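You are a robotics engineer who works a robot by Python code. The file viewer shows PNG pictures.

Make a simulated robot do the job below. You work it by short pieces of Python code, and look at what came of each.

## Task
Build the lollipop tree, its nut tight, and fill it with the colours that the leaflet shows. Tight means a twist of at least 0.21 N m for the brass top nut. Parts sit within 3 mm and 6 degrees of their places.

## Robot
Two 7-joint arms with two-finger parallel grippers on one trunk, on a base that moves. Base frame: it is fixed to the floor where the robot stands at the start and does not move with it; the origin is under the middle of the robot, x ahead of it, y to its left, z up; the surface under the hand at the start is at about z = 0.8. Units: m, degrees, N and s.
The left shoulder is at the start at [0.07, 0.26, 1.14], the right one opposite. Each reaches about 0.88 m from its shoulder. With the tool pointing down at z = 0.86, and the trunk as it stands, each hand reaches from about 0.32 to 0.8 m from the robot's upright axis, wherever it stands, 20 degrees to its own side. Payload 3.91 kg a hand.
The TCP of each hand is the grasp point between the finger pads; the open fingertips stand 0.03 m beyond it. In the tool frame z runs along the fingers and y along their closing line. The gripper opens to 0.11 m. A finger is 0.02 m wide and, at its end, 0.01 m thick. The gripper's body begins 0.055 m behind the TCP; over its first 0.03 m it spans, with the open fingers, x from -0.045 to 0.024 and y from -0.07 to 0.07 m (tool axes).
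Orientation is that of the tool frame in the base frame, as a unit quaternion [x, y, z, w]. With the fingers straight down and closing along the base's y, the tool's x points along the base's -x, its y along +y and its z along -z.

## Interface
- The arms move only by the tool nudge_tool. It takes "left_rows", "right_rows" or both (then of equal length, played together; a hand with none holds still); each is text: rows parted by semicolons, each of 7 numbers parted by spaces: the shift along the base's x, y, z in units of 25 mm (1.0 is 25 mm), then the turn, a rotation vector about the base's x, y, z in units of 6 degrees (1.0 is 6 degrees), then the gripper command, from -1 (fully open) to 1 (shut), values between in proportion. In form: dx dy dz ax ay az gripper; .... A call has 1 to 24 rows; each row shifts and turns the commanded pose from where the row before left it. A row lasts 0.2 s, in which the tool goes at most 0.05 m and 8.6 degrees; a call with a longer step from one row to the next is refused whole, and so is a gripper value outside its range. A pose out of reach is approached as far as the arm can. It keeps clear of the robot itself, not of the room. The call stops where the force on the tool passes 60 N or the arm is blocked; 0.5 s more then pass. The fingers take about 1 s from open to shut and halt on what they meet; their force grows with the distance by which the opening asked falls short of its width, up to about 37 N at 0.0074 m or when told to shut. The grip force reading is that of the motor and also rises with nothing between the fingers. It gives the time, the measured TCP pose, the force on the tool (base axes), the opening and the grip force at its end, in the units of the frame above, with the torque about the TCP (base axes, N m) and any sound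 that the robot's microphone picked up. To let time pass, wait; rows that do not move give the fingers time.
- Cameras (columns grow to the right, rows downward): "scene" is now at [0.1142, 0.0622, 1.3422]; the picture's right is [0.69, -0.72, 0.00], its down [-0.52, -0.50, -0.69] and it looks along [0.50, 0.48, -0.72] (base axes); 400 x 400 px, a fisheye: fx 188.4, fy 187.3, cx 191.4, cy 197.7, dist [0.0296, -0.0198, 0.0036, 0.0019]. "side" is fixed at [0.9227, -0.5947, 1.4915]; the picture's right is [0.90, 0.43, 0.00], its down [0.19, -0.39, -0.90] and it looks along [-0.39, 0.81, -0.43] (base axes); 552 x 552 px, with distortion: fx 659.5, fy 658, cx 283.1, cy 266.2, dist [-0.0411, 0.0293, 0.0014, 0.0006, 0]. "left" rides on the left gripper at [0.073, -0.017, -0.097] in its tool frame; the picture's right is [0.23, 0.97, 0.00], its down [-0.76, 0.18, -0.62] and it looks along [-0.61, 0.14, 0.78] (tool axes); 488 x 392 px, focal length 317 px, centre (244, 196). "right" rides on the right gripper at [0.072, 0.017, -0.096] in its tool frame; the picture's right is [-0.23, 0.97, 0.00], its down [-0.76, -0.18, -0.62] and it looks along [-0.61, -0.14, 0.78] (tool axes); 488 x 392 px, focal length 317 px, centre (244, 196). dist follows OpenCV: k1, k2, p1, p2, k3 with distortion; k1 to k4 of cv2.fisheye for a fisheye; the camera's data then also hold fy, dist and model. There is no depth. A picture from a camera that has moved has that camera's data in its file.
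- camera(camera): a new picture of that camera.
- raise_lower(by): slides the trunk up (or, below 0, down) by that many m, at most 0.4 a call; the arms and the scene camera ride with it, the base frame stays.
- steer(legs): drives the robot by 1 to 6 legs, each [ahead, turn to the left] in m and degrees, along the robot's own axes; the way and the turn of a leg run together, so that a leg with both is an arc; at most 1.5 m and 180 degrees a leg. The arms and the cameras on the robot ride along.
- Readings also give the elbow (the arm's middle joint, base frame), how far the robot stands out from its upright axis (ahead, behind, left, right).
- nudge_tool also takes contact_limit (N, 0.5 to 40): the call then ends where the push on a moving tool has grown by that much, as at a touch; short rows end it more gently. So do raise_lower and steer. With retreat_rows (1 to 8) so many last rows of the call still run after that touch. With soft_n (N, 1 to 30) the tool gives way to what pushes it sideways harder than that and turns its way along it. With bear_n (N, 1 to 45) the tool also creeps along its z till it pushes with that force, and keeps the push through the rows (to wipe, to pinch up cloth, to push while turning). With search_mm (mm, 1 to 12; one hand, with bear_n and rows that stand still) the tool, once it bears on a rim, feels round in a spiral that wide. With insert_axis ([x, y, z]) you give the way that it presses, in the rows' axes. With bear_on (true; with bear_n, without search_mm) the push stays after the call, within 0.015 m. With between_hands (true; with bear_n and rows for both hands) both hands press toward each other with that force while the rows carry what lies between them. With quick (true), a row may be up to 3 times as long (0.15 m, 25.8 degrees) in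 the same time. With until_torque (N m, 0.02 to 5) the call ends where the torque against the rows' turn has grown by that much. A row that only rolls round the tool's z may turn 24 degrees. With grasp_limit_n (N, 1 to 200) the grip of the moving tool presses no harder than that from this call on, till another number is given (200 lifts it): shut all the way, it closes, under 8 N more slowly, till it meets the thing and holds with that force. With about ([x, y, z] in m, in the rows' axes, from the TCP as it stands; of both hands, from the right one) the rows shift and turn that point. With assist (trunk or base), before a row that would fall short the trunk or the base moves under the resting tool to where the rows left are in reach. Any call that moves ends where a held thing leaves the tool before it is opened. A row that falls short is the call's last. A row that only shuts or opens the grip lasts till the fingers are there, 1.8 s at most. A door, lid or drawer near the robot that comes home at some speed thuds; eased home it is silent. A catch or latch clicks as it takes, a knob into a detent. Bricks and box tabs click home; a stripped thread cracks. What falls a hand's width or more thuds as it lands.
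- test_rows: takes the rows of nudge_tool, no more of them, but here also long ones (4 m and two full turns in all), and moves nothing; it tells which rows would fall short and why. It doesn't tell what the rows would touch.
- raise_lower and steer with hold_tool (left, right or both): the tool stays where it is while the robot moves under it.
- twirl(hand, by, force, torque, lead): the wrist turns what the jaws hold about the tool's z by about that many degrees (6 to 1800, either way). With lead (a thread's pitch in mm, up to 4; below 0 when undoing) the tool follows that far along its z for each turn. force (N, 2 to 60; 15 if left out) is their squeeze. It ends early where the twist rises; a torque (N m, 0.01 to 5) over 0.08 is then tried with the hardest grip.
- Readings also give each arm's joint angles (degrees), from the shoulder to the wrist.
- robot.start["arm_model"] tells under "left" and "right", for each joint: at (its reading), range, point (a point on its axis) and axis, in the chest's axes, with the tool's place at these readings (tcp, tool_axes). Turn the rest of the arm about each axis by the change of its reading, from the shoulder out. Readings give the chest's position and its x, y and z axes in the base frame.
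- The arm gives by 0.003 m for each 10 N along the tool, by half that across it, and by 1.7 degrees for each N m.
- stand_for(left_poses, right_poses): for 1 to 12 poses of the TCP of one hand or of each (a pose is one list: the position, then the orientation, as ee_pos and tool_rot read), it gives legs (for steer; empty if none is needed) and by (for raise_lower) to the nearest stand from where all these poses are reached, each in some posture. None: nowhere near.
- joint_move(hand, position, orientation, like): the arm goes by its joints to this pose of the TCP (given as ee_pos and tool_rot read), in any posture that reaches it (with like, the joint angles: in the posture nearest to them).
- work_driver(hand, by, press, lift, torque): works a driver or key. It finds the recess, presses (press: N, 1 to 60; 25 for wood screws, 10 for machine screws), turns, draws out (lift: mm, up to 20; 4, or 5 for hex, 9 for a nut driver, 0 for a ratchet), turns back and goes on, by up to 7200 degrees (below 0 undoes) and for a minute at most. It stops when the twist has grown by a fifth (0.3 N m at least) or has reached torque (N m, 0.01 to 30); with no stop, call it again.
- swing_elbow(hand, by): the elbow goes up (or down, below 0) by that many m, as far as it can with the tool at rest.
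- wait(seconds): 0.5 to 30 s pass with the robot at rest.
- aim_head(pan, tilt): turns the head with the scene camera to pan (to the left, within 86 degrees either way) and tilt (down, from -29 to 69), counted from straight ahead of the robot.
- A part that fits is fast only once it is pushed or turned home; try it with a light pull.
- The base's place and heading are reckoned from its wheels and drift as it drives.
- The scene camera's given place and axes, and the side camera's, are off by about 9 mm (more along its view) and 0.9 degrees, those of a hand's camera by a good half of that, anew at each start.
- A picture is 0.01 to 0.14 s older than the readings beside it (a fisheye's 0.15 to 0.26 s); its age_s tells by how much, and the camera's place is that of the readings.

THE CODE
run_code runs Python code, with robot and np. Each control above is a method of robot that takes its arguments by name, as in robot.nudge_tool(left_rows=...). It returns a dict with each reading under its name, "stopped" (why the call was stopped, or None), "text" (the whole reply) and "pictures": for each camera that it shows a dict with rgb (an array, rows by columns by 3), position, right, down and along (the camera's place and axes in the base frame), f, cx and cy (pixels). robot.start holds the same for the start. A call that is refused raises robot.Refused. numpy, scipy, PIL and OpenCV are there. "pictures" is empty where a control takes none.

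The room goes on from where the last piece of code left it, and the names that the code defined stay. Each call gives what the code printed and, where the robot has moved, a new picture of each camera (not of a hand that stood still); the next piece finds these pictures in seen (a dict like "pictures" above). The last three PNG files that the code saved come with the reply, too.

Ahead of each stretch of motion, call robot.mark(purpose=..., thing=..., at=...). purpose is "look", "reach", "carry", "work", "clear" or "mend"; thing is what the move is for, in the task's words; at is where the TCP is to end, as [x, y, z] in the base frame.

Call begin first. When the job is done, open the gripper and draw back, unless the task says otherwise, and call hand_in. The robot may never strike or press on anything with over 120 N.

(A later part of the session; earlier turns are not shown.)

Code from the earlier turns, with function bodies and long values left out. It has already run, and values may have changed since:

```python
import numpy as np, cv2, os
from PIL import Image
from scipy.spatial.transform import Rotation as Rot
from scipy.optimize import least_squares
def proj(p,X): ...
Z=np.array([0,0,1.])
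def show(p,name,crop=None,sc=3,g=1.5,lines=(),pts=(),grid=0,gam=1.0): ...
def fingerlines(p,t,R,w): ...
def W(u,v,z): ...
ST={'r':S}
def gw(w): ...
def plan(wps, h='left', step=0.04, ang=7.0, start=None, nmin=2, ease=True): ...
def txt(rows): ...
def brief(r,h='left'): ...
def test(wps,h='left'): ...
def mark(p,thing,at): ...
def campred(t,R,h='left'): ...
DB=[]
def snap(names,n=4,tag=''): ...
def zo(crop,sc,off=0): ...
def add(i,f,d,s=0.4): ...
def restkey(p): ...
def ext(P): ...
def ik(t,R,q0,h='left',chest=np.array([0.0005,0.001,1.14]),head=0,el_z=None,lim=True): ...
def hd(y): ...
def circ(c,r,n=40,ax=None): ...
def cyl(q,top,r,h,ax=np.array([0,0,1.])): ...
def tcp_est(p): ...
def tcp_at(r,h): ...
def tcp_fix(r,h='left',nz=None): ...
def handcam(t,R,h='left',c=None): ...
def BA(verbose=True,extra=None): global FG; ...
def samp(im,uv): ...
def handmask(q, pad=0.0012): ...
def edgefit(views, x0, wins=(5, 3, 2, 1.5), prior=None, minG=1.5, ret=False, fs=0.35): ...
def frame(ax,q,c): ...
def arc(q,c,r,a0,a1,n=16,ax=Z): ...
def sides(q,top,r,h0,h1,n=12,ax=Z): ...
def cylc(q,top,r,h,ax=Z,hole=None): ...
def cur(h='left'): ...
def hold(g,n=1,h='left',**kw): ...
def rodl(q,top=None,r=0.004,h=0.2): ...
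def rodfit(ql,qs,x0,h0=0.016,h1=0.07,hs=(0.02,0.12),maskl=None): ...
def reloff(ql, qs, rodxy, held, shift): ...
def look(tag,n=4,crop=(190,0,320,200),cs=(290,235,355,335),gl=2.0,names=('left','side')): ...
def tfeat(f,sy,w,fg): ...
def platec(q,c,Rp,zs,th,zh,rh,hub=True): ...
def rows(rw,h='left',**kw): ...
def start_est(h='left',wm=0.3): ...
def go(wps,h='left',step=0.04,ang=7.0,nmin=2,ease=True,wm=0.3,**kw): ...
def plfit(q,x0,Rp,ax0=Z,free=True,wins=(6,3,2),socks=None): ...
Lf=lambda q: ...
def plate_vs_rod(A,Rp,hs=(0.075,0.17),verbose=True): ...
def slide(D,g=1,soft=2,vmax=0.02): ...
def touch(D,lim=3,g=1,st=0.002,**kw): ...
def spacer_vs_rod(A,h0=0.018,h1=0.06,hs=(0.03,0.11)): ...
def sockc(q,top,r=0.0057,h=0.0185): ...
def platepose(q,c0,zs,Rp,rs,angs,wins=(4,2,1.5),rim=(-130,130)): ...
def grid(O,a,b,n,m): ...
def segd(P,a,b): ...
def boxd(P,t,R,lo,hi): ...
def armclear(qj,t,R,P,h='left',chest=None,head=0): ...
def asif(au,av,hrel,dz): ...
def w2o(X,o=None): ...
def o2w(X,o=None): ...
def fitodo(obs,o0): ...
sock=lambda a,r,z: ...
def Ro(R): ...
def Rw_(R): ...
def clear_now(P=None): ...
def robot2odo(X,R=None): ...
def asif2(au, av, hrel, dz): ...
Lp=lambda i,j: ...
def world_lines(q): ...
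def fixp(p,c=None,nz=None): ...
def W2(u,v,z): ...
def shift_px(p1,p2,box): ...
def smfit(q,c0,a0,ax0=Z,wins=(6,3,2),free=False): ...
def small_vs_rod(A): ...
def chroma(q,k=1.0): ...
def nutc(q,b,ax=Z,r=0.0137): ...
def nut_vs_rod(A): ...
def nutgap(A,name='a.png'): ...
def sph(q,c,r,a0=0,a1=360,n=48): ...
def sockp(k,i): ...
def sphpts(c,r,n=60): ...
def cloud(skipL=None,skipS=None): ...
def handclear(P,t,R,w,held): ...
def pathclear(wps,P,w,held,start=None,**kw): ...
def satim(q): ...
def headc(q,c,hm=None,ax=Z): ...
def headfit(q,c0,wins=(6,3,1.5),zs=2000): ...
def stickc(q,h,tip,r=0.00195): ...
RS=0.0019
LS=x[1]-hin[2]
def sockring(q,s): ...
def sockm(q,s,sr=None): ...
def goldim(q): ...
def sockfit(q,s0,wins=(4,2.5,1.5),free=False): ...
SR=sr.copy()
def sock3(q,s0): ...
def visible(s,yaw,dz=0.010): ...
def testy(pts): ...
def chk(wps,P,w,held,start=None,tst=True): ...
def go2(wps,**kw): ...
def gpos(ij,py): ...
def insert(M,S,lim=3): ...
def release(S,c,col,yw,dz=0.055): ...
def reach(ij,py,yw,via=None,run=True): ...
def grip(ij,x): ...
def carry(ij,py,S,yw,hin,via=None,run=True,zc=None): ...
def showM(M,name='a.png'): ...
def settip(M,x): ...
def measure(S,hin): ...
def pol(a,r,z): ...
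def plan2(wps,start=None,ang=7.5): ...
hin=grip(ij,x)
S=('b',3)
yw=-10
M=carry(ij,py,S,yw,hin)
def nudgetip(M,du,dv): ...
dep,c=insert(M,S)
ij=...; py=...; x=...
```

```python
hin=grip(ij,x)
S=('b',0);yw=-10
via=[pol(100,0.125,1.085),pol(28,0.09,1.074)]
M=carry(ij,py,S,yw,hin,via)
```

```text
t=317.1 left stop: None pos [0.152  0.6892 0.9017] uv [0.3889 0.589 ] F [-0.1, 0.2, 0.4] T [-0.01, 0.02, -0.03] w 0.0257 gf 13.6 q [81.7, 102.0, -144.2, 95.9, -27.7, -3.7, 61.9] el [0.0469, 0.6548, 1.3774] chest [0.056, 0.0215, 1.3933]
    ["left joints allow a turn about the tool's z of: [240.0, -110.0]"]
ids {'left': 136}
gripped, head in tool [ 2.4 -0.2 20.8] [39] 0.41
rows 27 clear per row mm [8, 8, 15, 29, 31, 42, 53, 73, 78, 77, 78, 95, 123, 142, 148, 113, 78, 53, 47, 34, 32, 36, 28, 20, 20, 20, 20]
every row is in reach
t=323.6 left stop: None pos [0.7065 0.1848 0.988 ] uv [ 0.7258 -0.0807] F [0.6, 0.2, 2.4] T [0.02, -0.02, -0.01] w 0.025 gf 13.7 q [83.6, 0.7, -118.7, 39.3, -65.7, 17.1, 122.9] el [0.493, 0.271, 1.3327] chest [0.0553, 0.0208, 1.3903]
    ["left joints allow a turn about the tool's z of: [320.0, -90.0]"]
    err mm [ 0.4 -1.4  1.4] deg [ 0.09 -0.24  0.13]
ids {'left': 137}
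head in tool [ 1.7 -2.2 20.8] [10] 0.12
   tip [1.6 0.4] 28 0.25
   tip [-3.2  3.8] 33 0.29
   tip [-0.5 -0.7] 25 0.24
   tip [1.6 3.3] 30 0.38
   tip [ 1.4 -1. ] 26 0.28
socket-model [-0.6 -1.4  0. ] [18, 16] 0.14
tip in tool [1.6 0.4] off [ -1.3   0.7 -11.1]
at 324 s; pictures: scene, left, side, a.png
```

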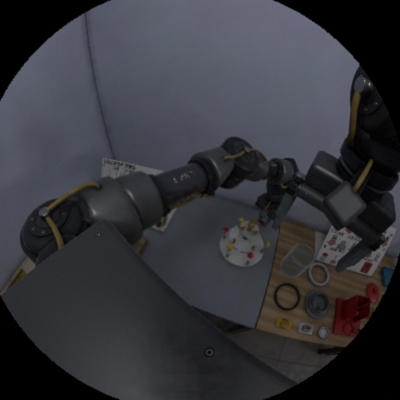

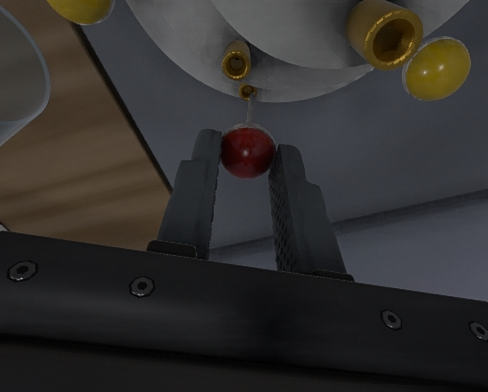

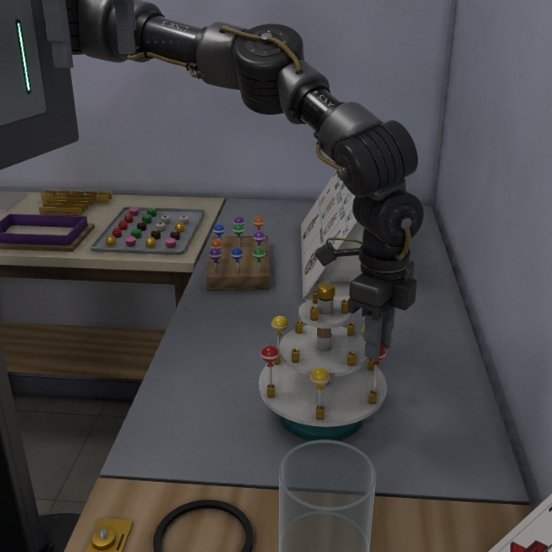

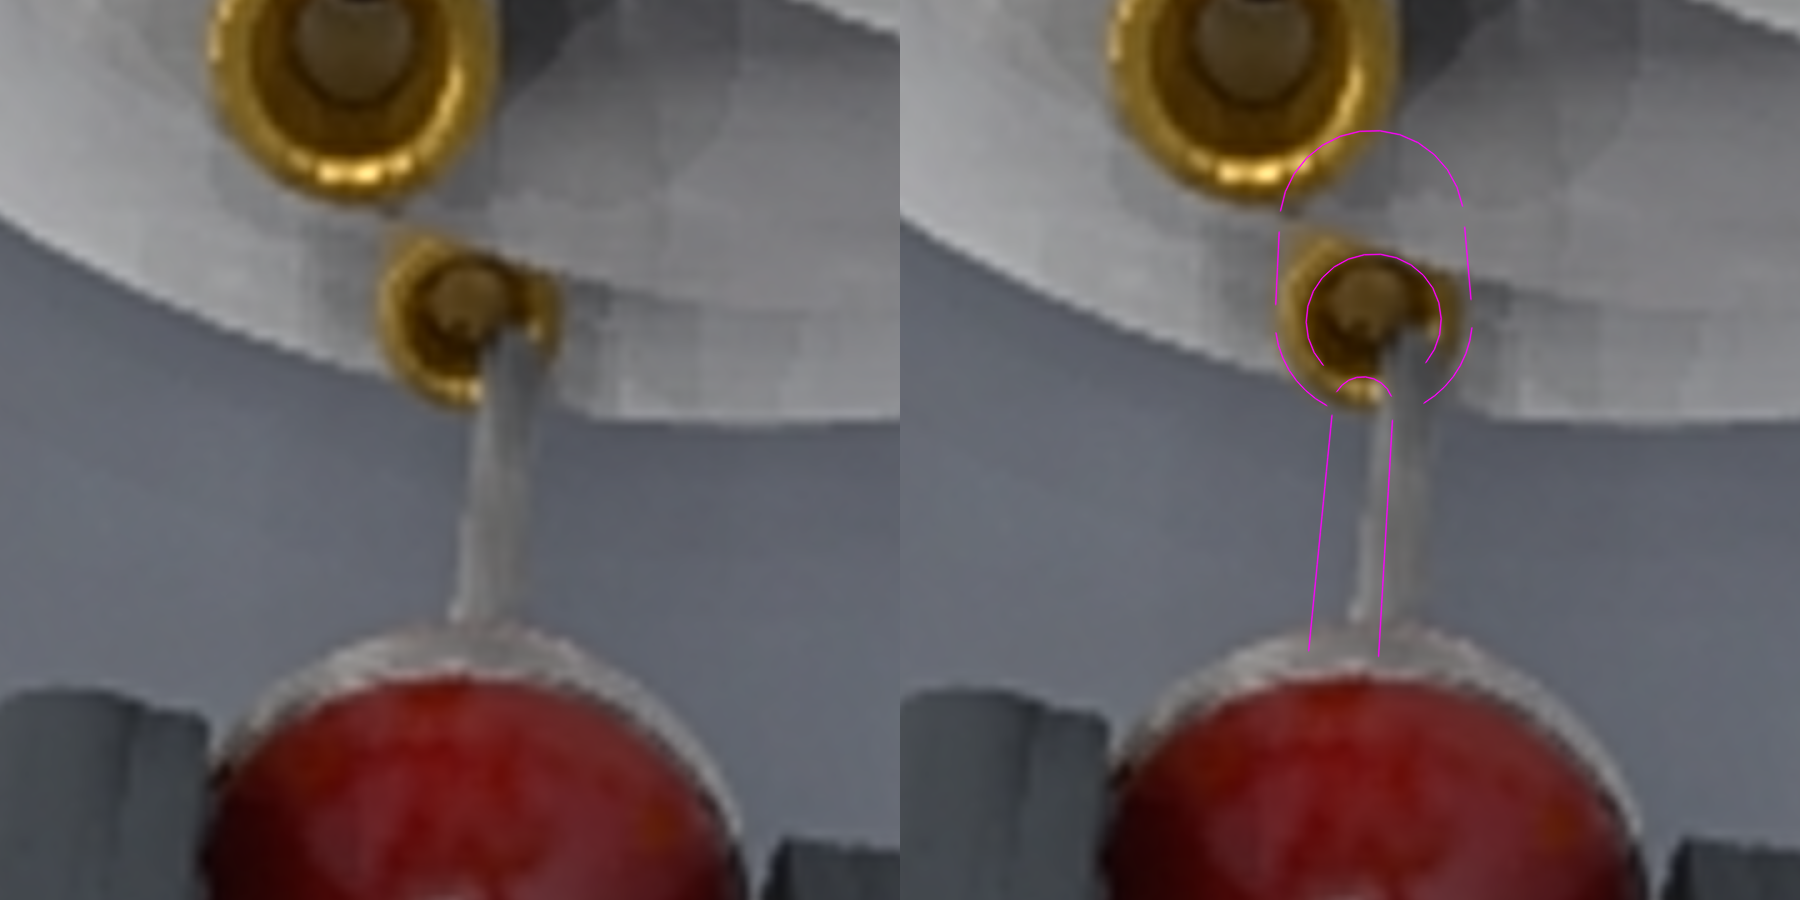

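```python
q=M['q'];t,R=M['t'],M['R']
print(ST['r']['text'])
for z0 in(0.026,0.028,0.030):
    c,inf=headfit(q,t+R@np.array([0.003,0,z0]),wins=(8,5,3,1.5),zs=1);print((R.T@(c-t)*1000).round(1),inf['n'],inf['mad'])
c,inf=headfit(q,t+R@np.array([0.003,0,0.028]),wins=(8,5,3,1.5),zs=1)
qs=fixp(snap(['side'],8,'b0 slid')['side'])
show(q,'a.png',(190,70,310,200),7,1.8,lines=headc(q,c))
a=show(qs,None,(340,320,420,420),9,1.6,lines=[sph(qs,c,0.0131,-180,180,40)],pts=[proj(qs,M['s'])])
b=show(qs,None,(195,205,295,305),9,1.8);b0=show(fixp(DB[134]),None,(195,205,295,305),9,1.8)
Image.fromarray(a).save('b.png');Image.fromarray(np.hstack([b0,b])).save('c.png')
```

```text
clock: 323.6
left_ee_pos: [0.7065, 0.1848, 0.988]
left_tool_rot: [0.086, 0.996, 0.001, 0.002]
left_contact_force: [0.6, 0.2, 2.4]
left_ft_torque: [0.02, -0.02, -0.01]
left_grip_width: 0.025
left_finger_force: 13.7
left_joint angles: [83.6, 0.7, -118.7, 39.3, -65.7, 17.1, 122.9]
left_elbow: [0.493, 0.271, 1.3327]
right_ee_pos: [0.3715, 0.0385, 1.3995]
right_tool_rot: [-0.012, 1.0, 0.0, 0.0]
right_contact_force: [-0.2, -0.2, -0.3]
right_ft_torque: [0.0, -0.01, -0.04]
right_grip_width: 0.1101
right_finger_force: 0.0
right_joint angles: [131.2, 0.8, -76.5, 112.9, -83.3, 42.8, -150.2]
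right_elbow: [0.411, -0.206, 1.6446]
left joints allow a turn about the tool's z of: [320.0, -90.0]
trunk travel left (down, up): [-0.901, 0.039]
robot x, y, heading: [0.0586, 0.021, 1.8]
stands out: [0.708, 0.284, 0.328, 0.323]
chest position: [0.0553, 0.0208, 1.3903]
chest axes: [[0.9997, 0.0242, 0.0004], [-0.0242, 0.9997, 0.0003], [-0.0004, -0.0003, 1.0]]
head pan, tilt: [44.0, 46.4]
[ 3.1 -0.2 29.7] [41] 0.18001814431472307
[ 3.1 -0.2 29.7] [41] 0.18002108375383893
[ 3.1 -0.2 29.7] [41] 0.1800266809826346
ids {'side': 138}
at 324 s; pictures: a.png, b.png, c.png
```

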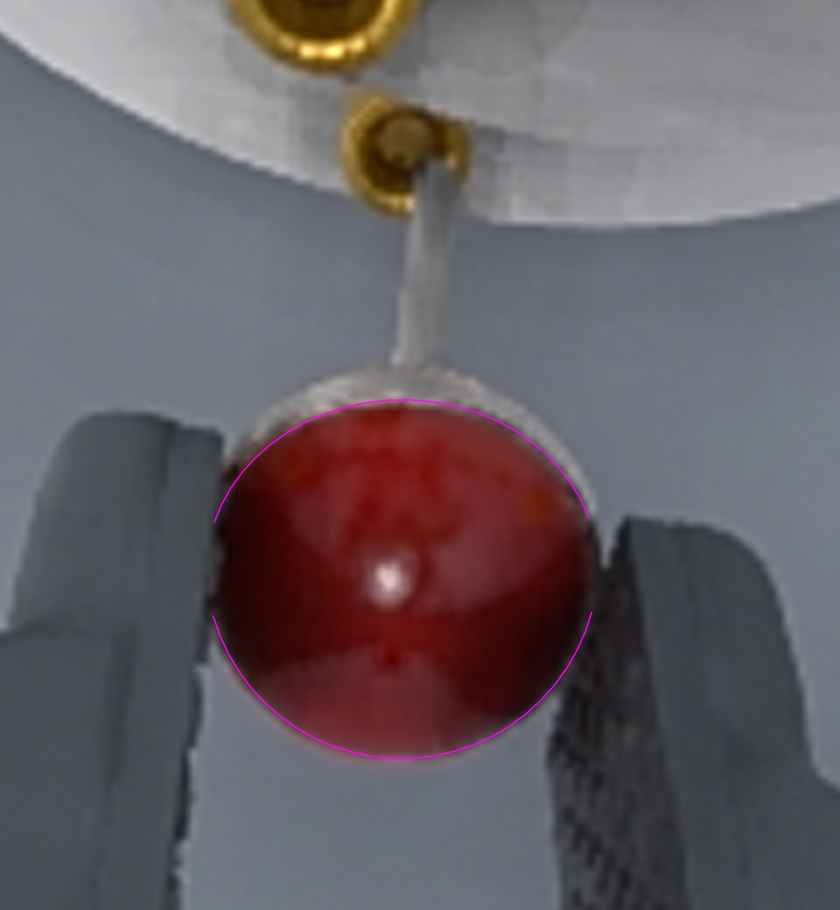

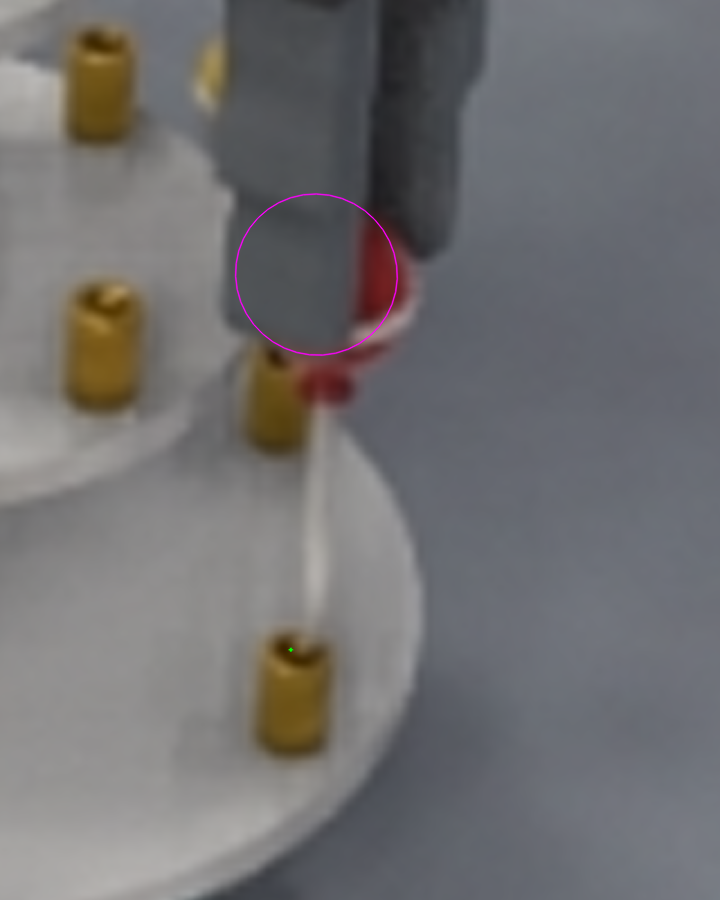

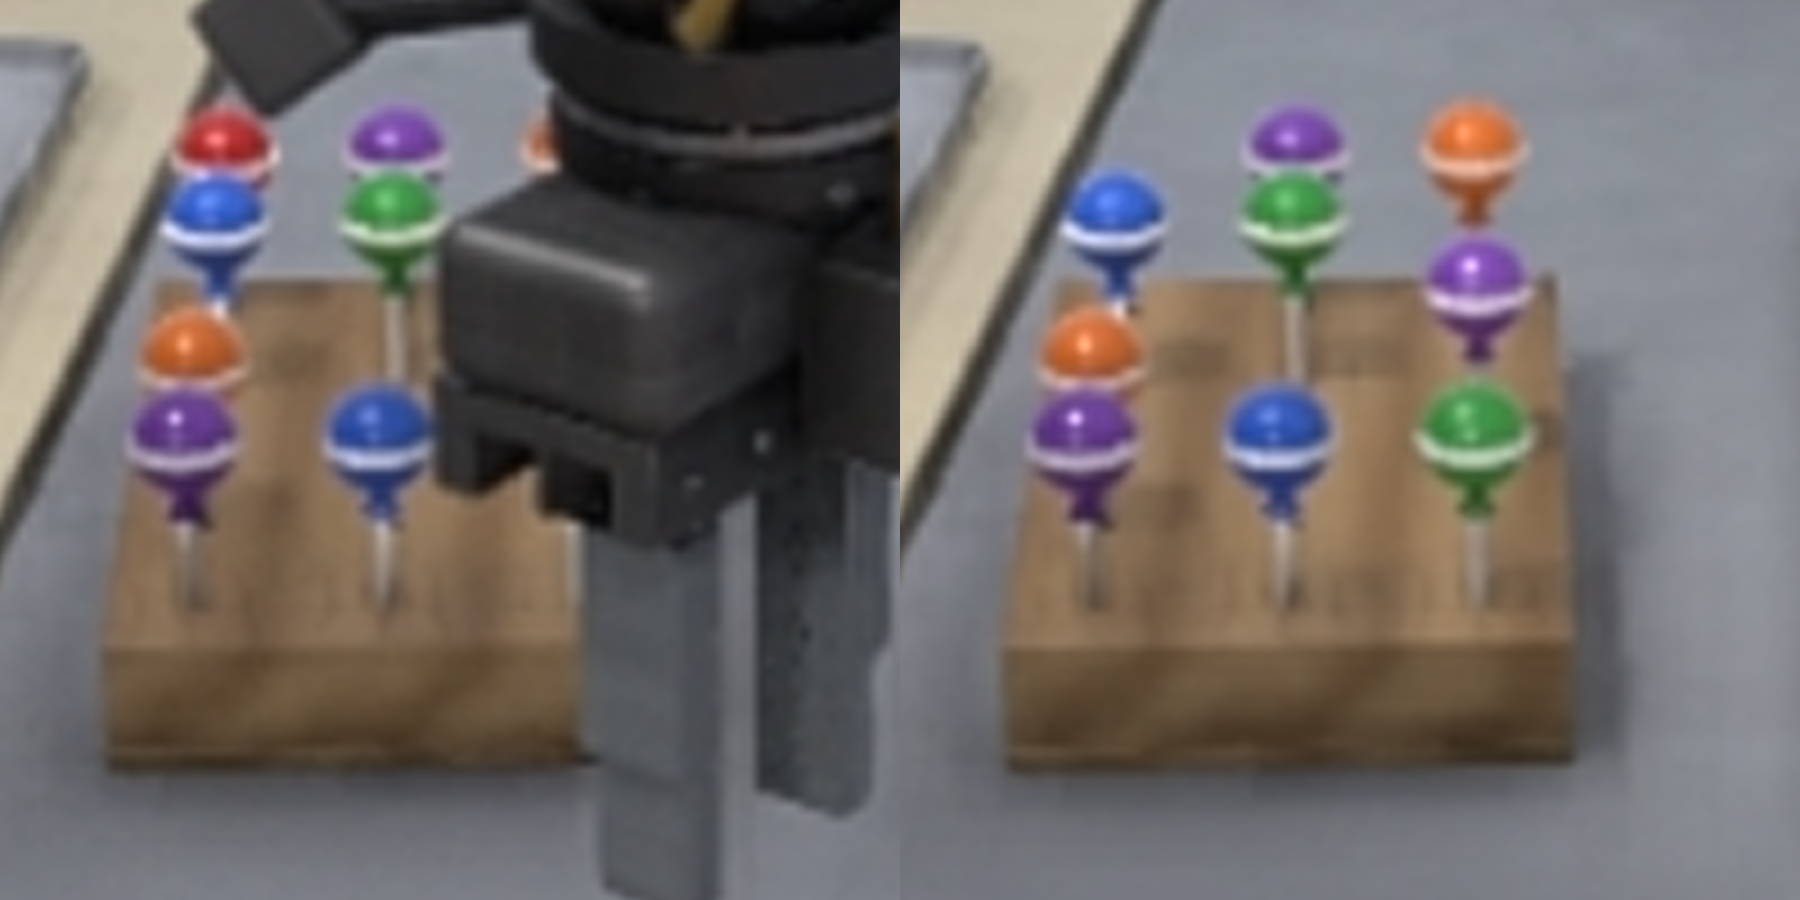

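```python
cp=np.array(q['position']);ray=(c-cp)/np.linalg.norm(c-cp)
ims=[]
for dz in(0,0.003,0.006):
    c2=c+ray*dz/abs(ray[2]);h=R.T@(c2-t)
    def tipf(x):
        d=np.array([x[0]-h[0],x[1]-h[1]]);return t+R@np.r_[x[0],x[1],h[2]+np.sqrt(LS**2-d@d)]
    x,inf=edgefit([(q,lambda x,q:stickc(q,c2,tipf(x),RS),None,1)],[0.001,0.0035],wins=(3.5,2.5,1.5))
    tip=tipf(x);print((h*1000).round(1),(x*1000).round(1),inf['n'],round(inf['mad'],2),'off',((M['s']-tip)*1000).round(1))
    ims.append(np.vstack([show(qs,None,(355,335,400,410),10,1.6,lines=[sph(qs,c2,0.0133,-180,180,40),proj(qs,np.array([c2,tip]))],pts=[proj(qs,M['s'])]),show(q,None,(227,75,272,135),10,1.6,lines=stickc(q,c2,tip,RS)+[arc(q,M['s'],SR[1],-130,130,20)])]))
Image.fromarray(np.hstack(ims)).save('a.png')
```

```text
[ 3.1 -0.2 29.7] [2.3 3.4] [37] 0.28 off [-1.2 -2.4 -2.2]
[ 1.4  0.2 32.7] [1.3 3.7] [37] 0.24 off [-2.2 -2.5  0.8]
[-0.3  0.6 35.7] [0.3 3.9] [38] 0.25 off [-3.3 -2.6  3.8]
at 324 s; pictures: a.png
```

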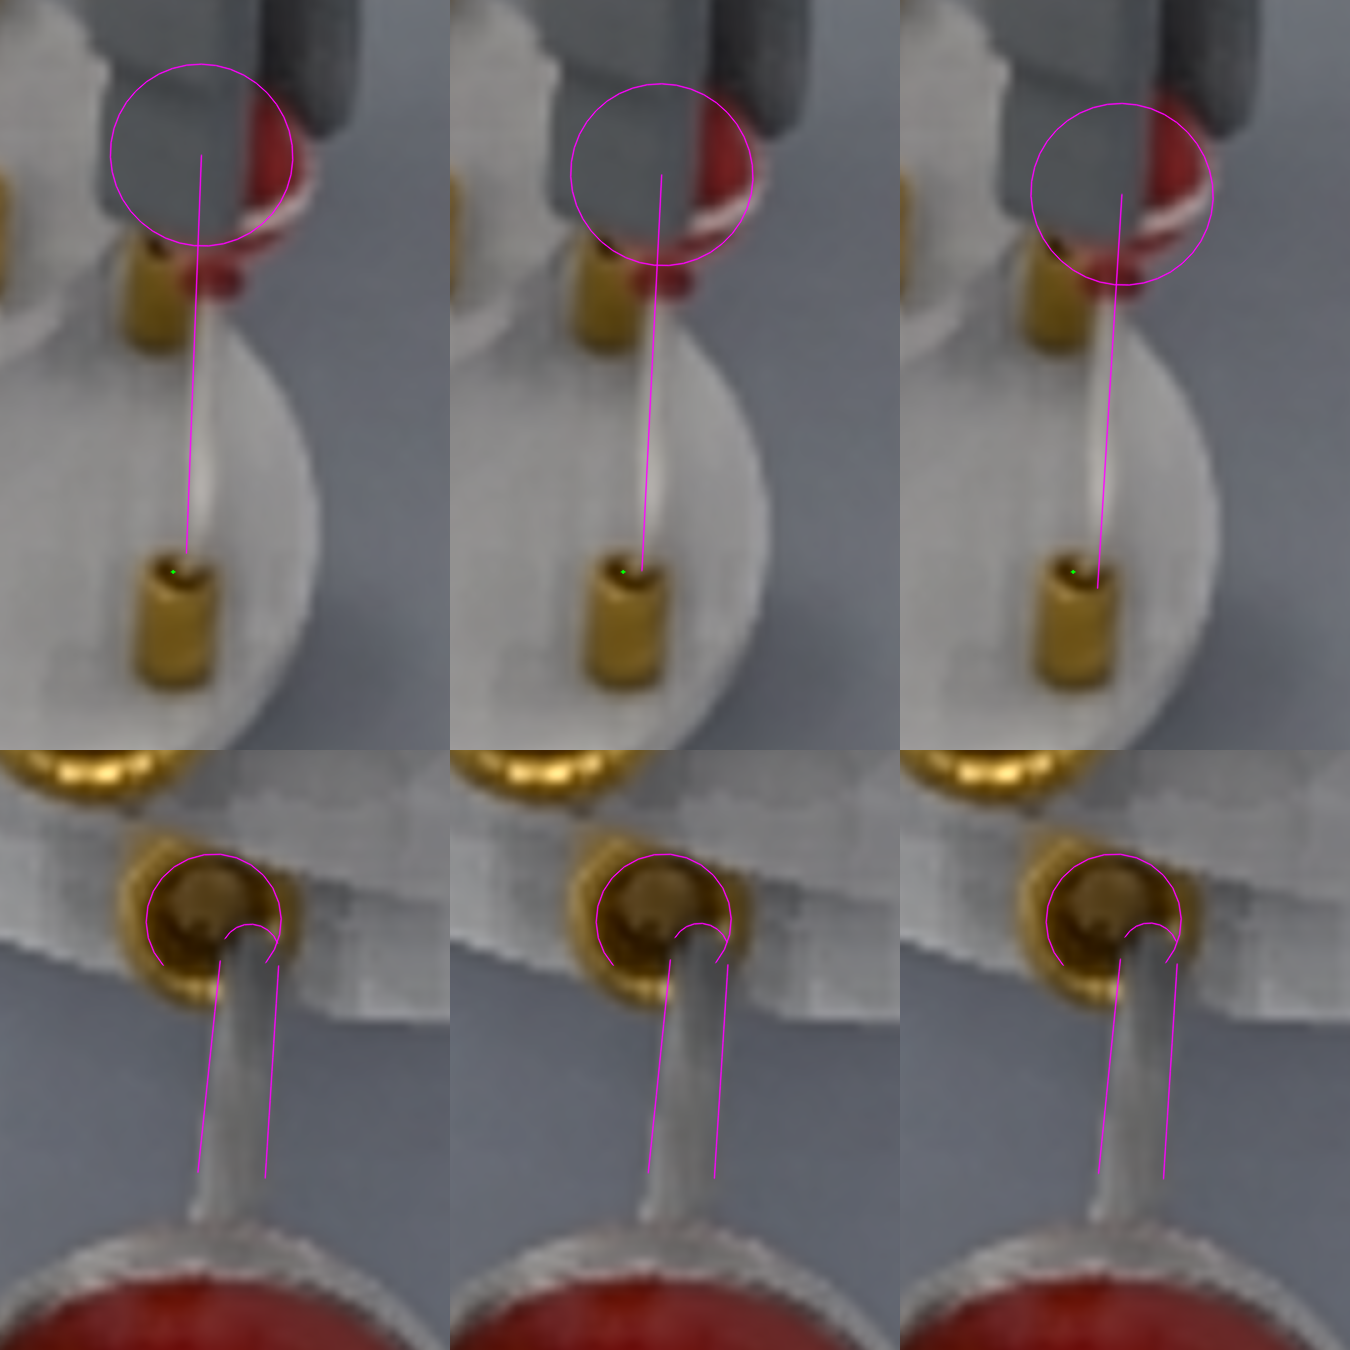

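```python
c2=c+ray*0.002/abs(ray[2]);h=R.T@(c2-t)
def tipf(x):
    d=np.array([x[0]-h[0],x[1]-h[1]]);return t+R@np.r_[x[0],x[1],h[2]+np.sqrt(LS**2-d@d)]
M.update(c=c2,h=h,tipf=tipf,x=np.array([0.0016,0.0036]));M['tip']=tipf(M['x'])
off=M['s']-M['tip'];print(off)
rw=np.zeros((11,7));rw[:,6]=1;rw[0,:3]=np.r_[off[:2]*0.9,-0.0003]/0.025;rw[1:,2]=-0.0022/0.025
r=rows(rw,contact_limit=3);t2,R2=cur()
tip=t2+R2@(M['R'].T@(M['tip']-M['t']));print('depth',(M['s']-tip)*1000)
s=snap(['left','side'],6,'in b0');q=fixp(s['left']);qs=fixp(s['side'])
c,inf=headfit(q,t2+R2@h,wins=(6,4,3,1.5),zs=1);print('head in tool',(R2.T@(c-t2)*1000).round(1),'head-socket',((c-M['s'])*1000).round(1),inf['n'],inf['mad'])
c=t2+R2@h
Image.fromarray(np.hstack([show(q,None,(200,80,300,180),8,1.8),show(qs,None,(330,320,430,420),8,1.6,lines=[sph(qs,M['s']+[0,0,0.056],0.0133,-180,180,40)])])).save('a.png')
```

```text
[-0.0019 -0.0025 -0.0002]
t=324.9 left stop: stopped in row 4 (left hand): the force on the tool changed by as much as was asked; the commanded pose now lies on the row's line, as far along as the tool got pos [0.7047 0.1825 0.9863] uv [ 0.7233 -0.0822] F [0.2, -0.1, 1.8] T [-0.03, 0.0, 0.02] w 0.0245 gf 13.4 q [83.6, 0.7, -118.2, 39.8, -66.0, 16.7, 123.2] el [0.493, 0.271, 1.3327] chest [0.0551, 0.0212, 1.3893]
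    ["left joints allow a turn about the tool's z of: [320.0, -80.0]", "stopped in row 4 (left hand): the force on the tool changed by as much as was asked; the commanded pose now lies on the row's line, as far along as the tool got"]
depth [-0.8635 -0.2025  1.1068]
ids {'left': 139, 'side': 140}
head in tool [ 3.6 -0.3 29.1] head-socket [-2.1 -3.4 75.2] [37] 0.12179292709450988
at 325 s; pictures: scene, side, a.png
```

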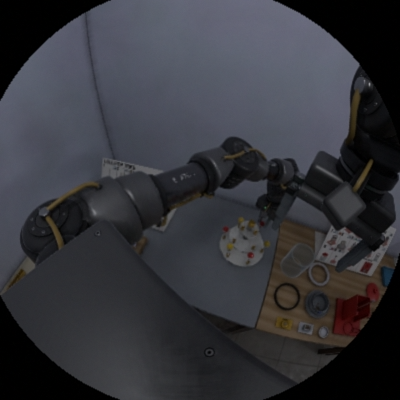

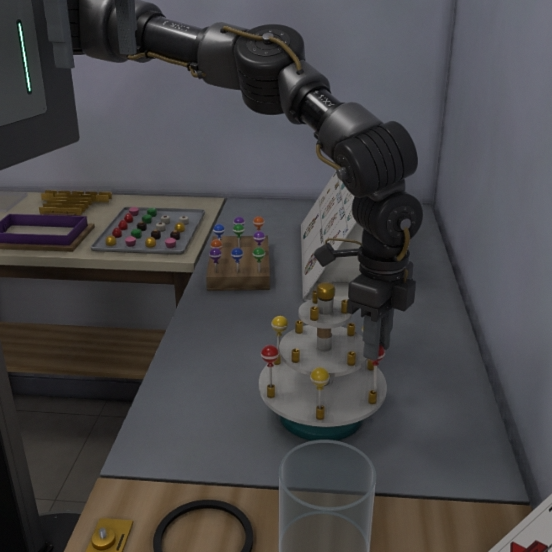

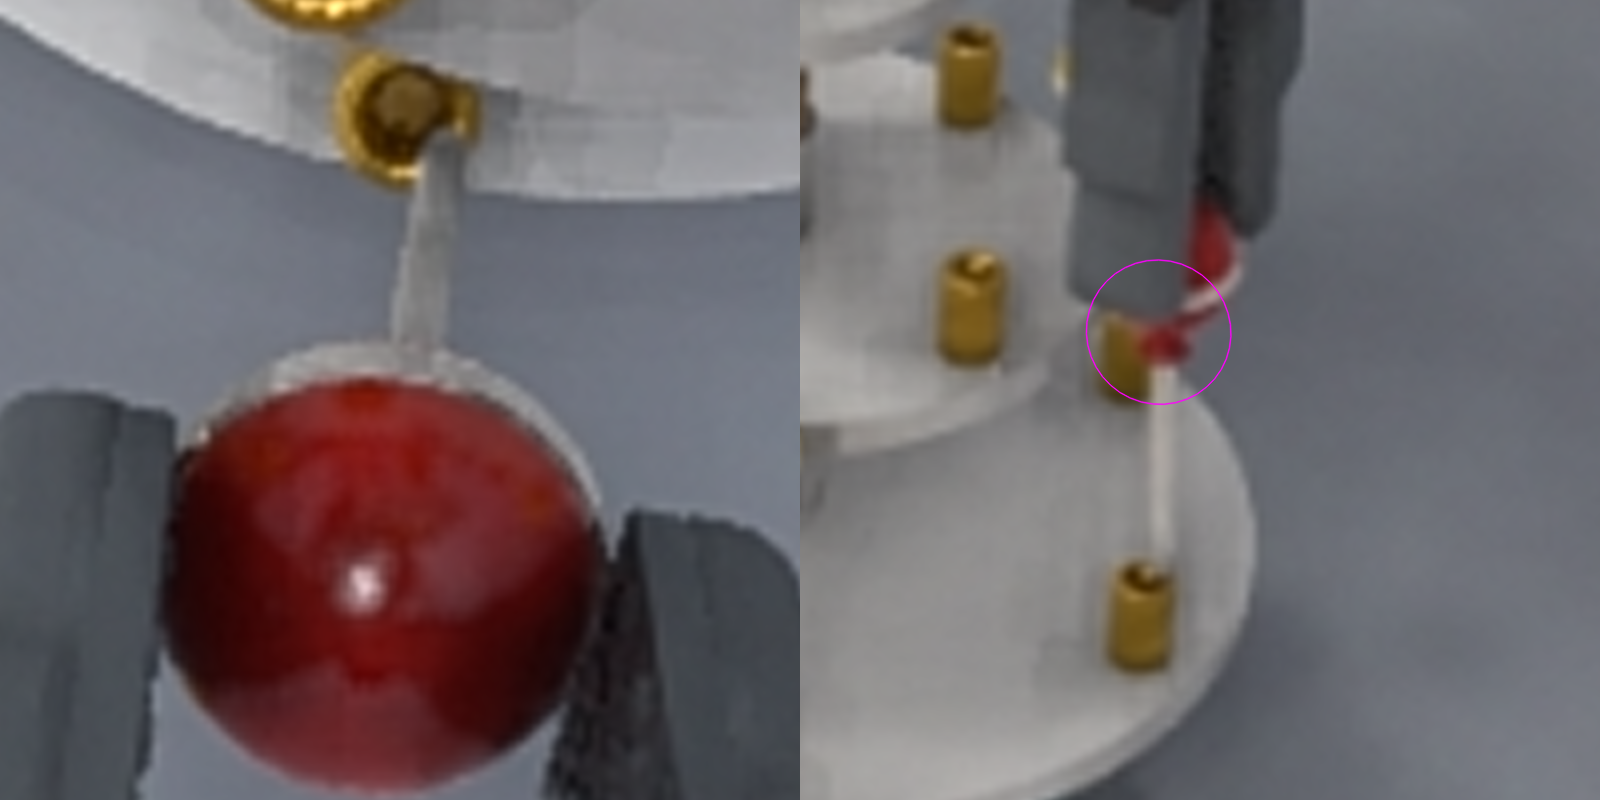

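```python
def measure2(S,hz,x0,h0=(0.002,0)):
    s=snap(['left','side'],6,'m2');q=fixp(s['left']);qs=fixp(s['side']);t,R=cur()
    c,inf=headfit(q,t+R@np.r_[h0,hz],wins=(6,4,3,1.5),zs=20000);h=R.T@(c-t);print('head in tool',(h*1000).round(1),inf['n'],round(inf['mad'],2))
    def tipf(x):
        d=np.array([x[0]-h[0],x[1]-h[1]]);return t+R@np.r_[x[0],x[1],h[2]+np.sqrt(LS**2-d@d)]
    best=[]
    for dx in(-0.001,0,0.001):
        for dy in(-0.001,0,0.001):
            x,inf=edgefit([(q,lambda x,q:stickc(q,c,tipf(x),RS),None,1)],np.array(x0)+[dx,dy],wins=(2.5,1.5))
            best.append((inf['mad']+0.02*(41-inf['n'][0]),inf['mad'],inf['n'][0],x))
    best.sort(key=lambda b:b[0])
    for b in best[:4]: print('   tip',(b[3]*1000).round(1),b[2],round(b[1],2))
    x=best[0][3];sp=sockp(*S);s2,_,inf=sockfit(q,sp+[-0.0005,-0.001,0],wins=(2.5,1.5));print('socket-model',((s2-sp)*1000).round(1),inf['n'],round(inf['mad'],2))
    M=dict(q=q,c=c,h=h,tip=tipf(x),s=s2,tipf=tipf,x=x,t=t,R=R);showM(M)
    ax=(c-M['tip'])/LS;print('stick lean deg',np.degrees(ax[:2]).round(1))
    show(qs,'b.png',(340,320,420,420),9,1.6,lines=[sph(qs,c,0.0133,-180,180,40),proj(qs,np.array([c,M['tip']]))],pts=[proj(qs,s2)])
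    return M
M=measure2(S,0.0305,[0.001,0.006])
```

```text
ids {'left': 141, 'side': 142}
head in tool [ 2.5 -0.2 30.5] [38] 0.28
   tip [0.5 6.2] 39 0.17
   tip [0.5 6.2] 39 0.18
   tip [0.5 6.3] 38 0.17
   tip [0.6 6.3] 39 0.19
socket-model [-0.8 -2.   0. ] [25, 17] 0.15
tip in tool [0.5 6.2] off [-2.5 -3.3 -0. ]
stick lean deg [-2.6 -4.7]
at 325 s; pictures: a.png, b.png
```

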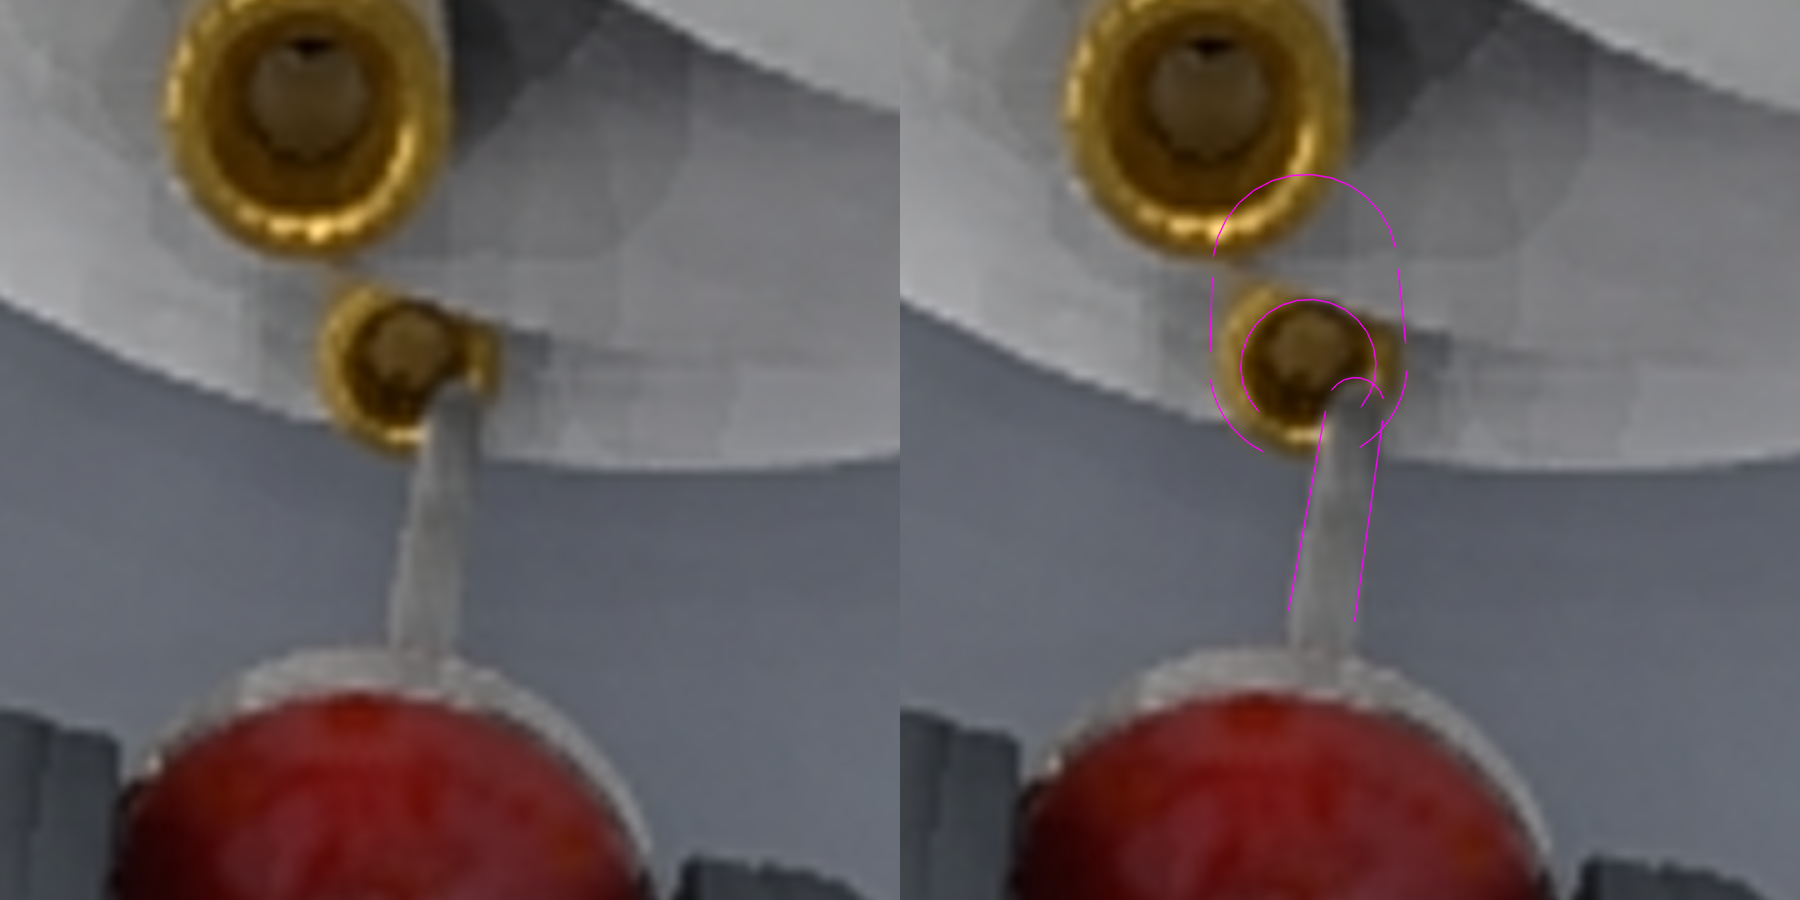

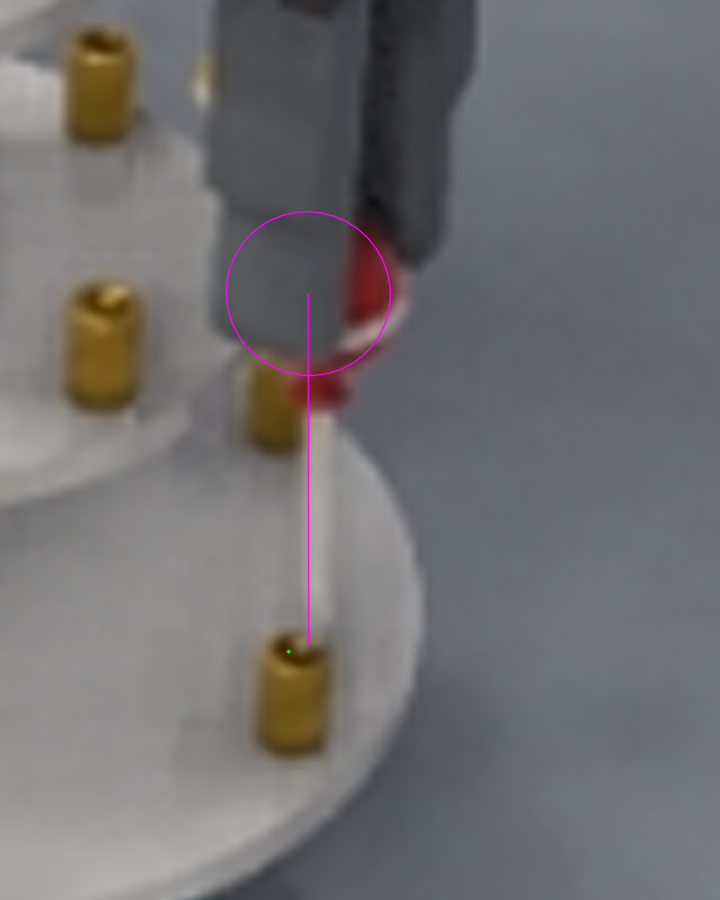

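```python
t,R=M['t'],M['R'];a=(M['c']-M['tip'])/LS;rv=np.cross(a,Z);Rr=Rot.from_rotvec(rv).as_matrix()
t2=M['s']+[0,0,0.005]+Rr@(t-M['tip']);d=t2-t;print(d,np.degrees(rv))
print(handclear(cloud(None,S),t2-[0,0,0.024],Rr@R,0.036,False))
mark('mend','red lollipop',t2-[0,0,0.022])
up=np.array([0,0,0.004]);rw=[np.r_[up/0.025,0,0,0,1]]+[np.r_[(d-up)/2/0.025,np.degrees(rv)/2/6,1]]*2
rows(rw)
M=measure2(S,0.0305,M['x'],h0=M['h'][:2])
```

```text
[0.0022 0.0052 0.0051] [-4.6817  2.597   0.    ]
0.014990254684202049
t=326.6 left stop: None pos [0.7063 0.1899 0.9914] uv [ 0.7274 -0.0758] F [0.7, -0.2, 0.5] T [0.02, -0.04, 0.03] w 0.0245 gf 13.6 q [83.2, 1.2, -118.6, 35.3, -65.8, 24.2, 118.9] el [0.4937, 0.2746, 1.3303] chest [0.0548, 0.0212, 1.3894]
    ["left joints allow a turn about the tool's z of: [310.0, -70.0]"]
ids {'left': 143, 'side': 144}
head in tool [ 2.2 -0.  30.5] [39] 0.16
   tip [1.  6.1] 39 0.15
   tip [1.1 6.1] 39 0.16
   tip [0.5 6.1] 37 0.14
   tip [0.6 6.1] 38 0.18
socket-model [ 0.4 -0.5  0. ] [29, 16] 0.25
tip in tool [1.  6.1] off [ 2.4  0.1 -5.4]
stick lean deg [0.8 0.3]
at 327 s; pictures: scene, left, side, a.png, b.png
```

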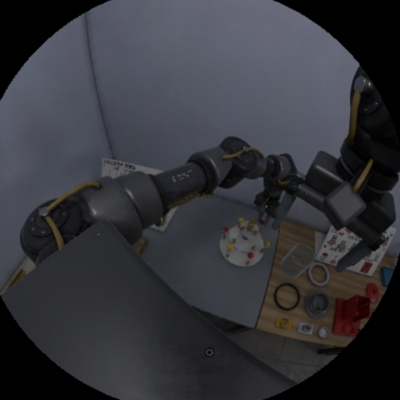

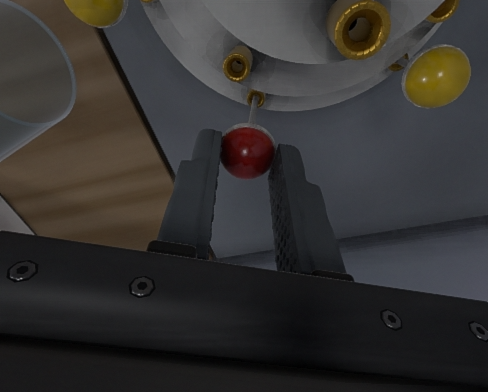

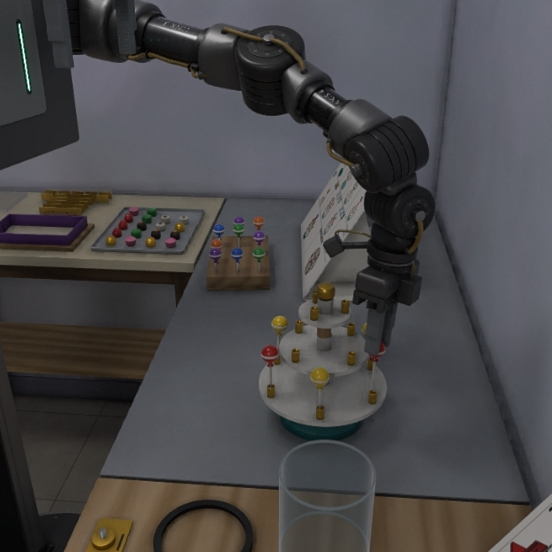

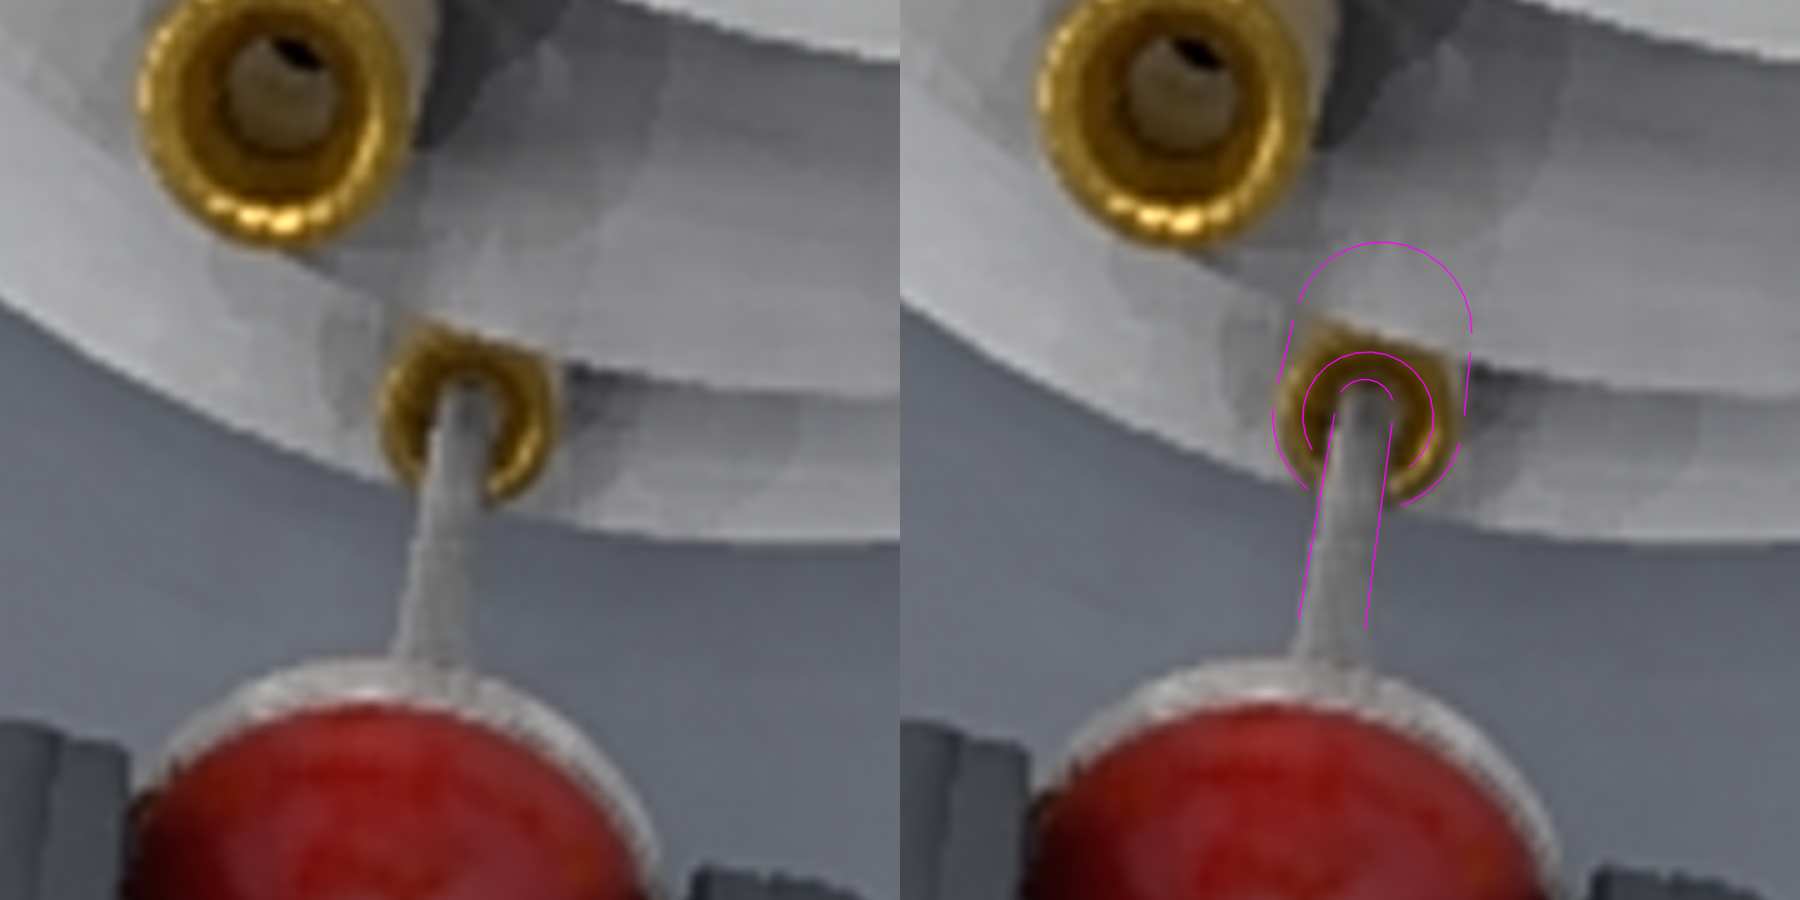

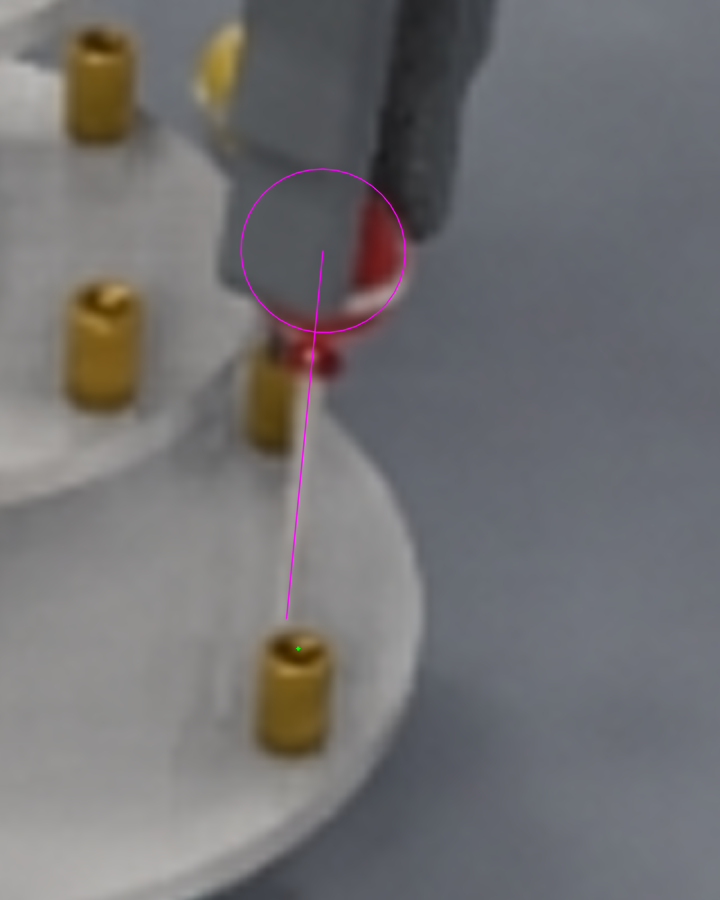

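```python
off=M['s']-M['tip']
rw=np.zeros((11,7));rw[:,6]=1;rw[0,:3]=np.r_[off[:2]*0.85,-0.0015]/0.025;rw[1:,2]=-0.0025/0.025
r=rows(rw,contact_limit=3);t2,R2=cur()
tip=t2+R2@(M['R'].T@(M['tip']-M['t']));print('depth',(M['s']-tip)*1000)
s=snap(['left','side'],6,'in b0');q=fixp(s['left']);qs=fixp(s['side'])
c,inf=headfit(q,t2+R2@M['h'],wins=(6,4,3,1.5),zs=20000);print('head in tool',(R2.T@(c-t2)*1000).round(1),'head-socket',((c-M['s'])*1000).round(1),inf['n'],inf['mad'])
Image.fromarray(np.hstack([show(q,None,(200,80,300,180),8,1.8),show(qs,None,(330,320,430,420),8,1.6,lines=[sph(qs,M['s']+[0,0,0.056],0.0133,-180,180,40)])])).save('a.png')
```

```text
t=329.3 left stop: stopped in row 11 (left hand): the force on the tool changed by as much as was asked; the commanded pose now lies on the row's line, as far along as the tool got pos [0.7082 0.1898 0.9687] uv [ 0.7292 -0.0766] F [-0.4, -0.3, -0.3] T [0.02, 0.07, 0.02] w 0.0245 gf 12.8 q [80.4, -2.1, -123.4, 27.7, -63.4, 28.9, 117.4] el [0.487, 0.2511, 1.3092] chest [0.0548, 0.021, 1.3894]
    ["left joints allow a turn about the tool's z of: [310.0, -60.0]", "stopped in row 11 (left hand): the force on the tool changed by as much as was asked; the commanded pose now lies on the row's line, as far along as the tool got"]
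depth [ 1.2236 -0.0576 17.3308]
ids {'left': 145, 'side': 146}
head in tool [ 1.9 -0.1 30.5] head-socket [ 0.5  0.3 56.4] [39] 0.16119849994884364
at 329 s; pictures: scene, left, side, a.png
```

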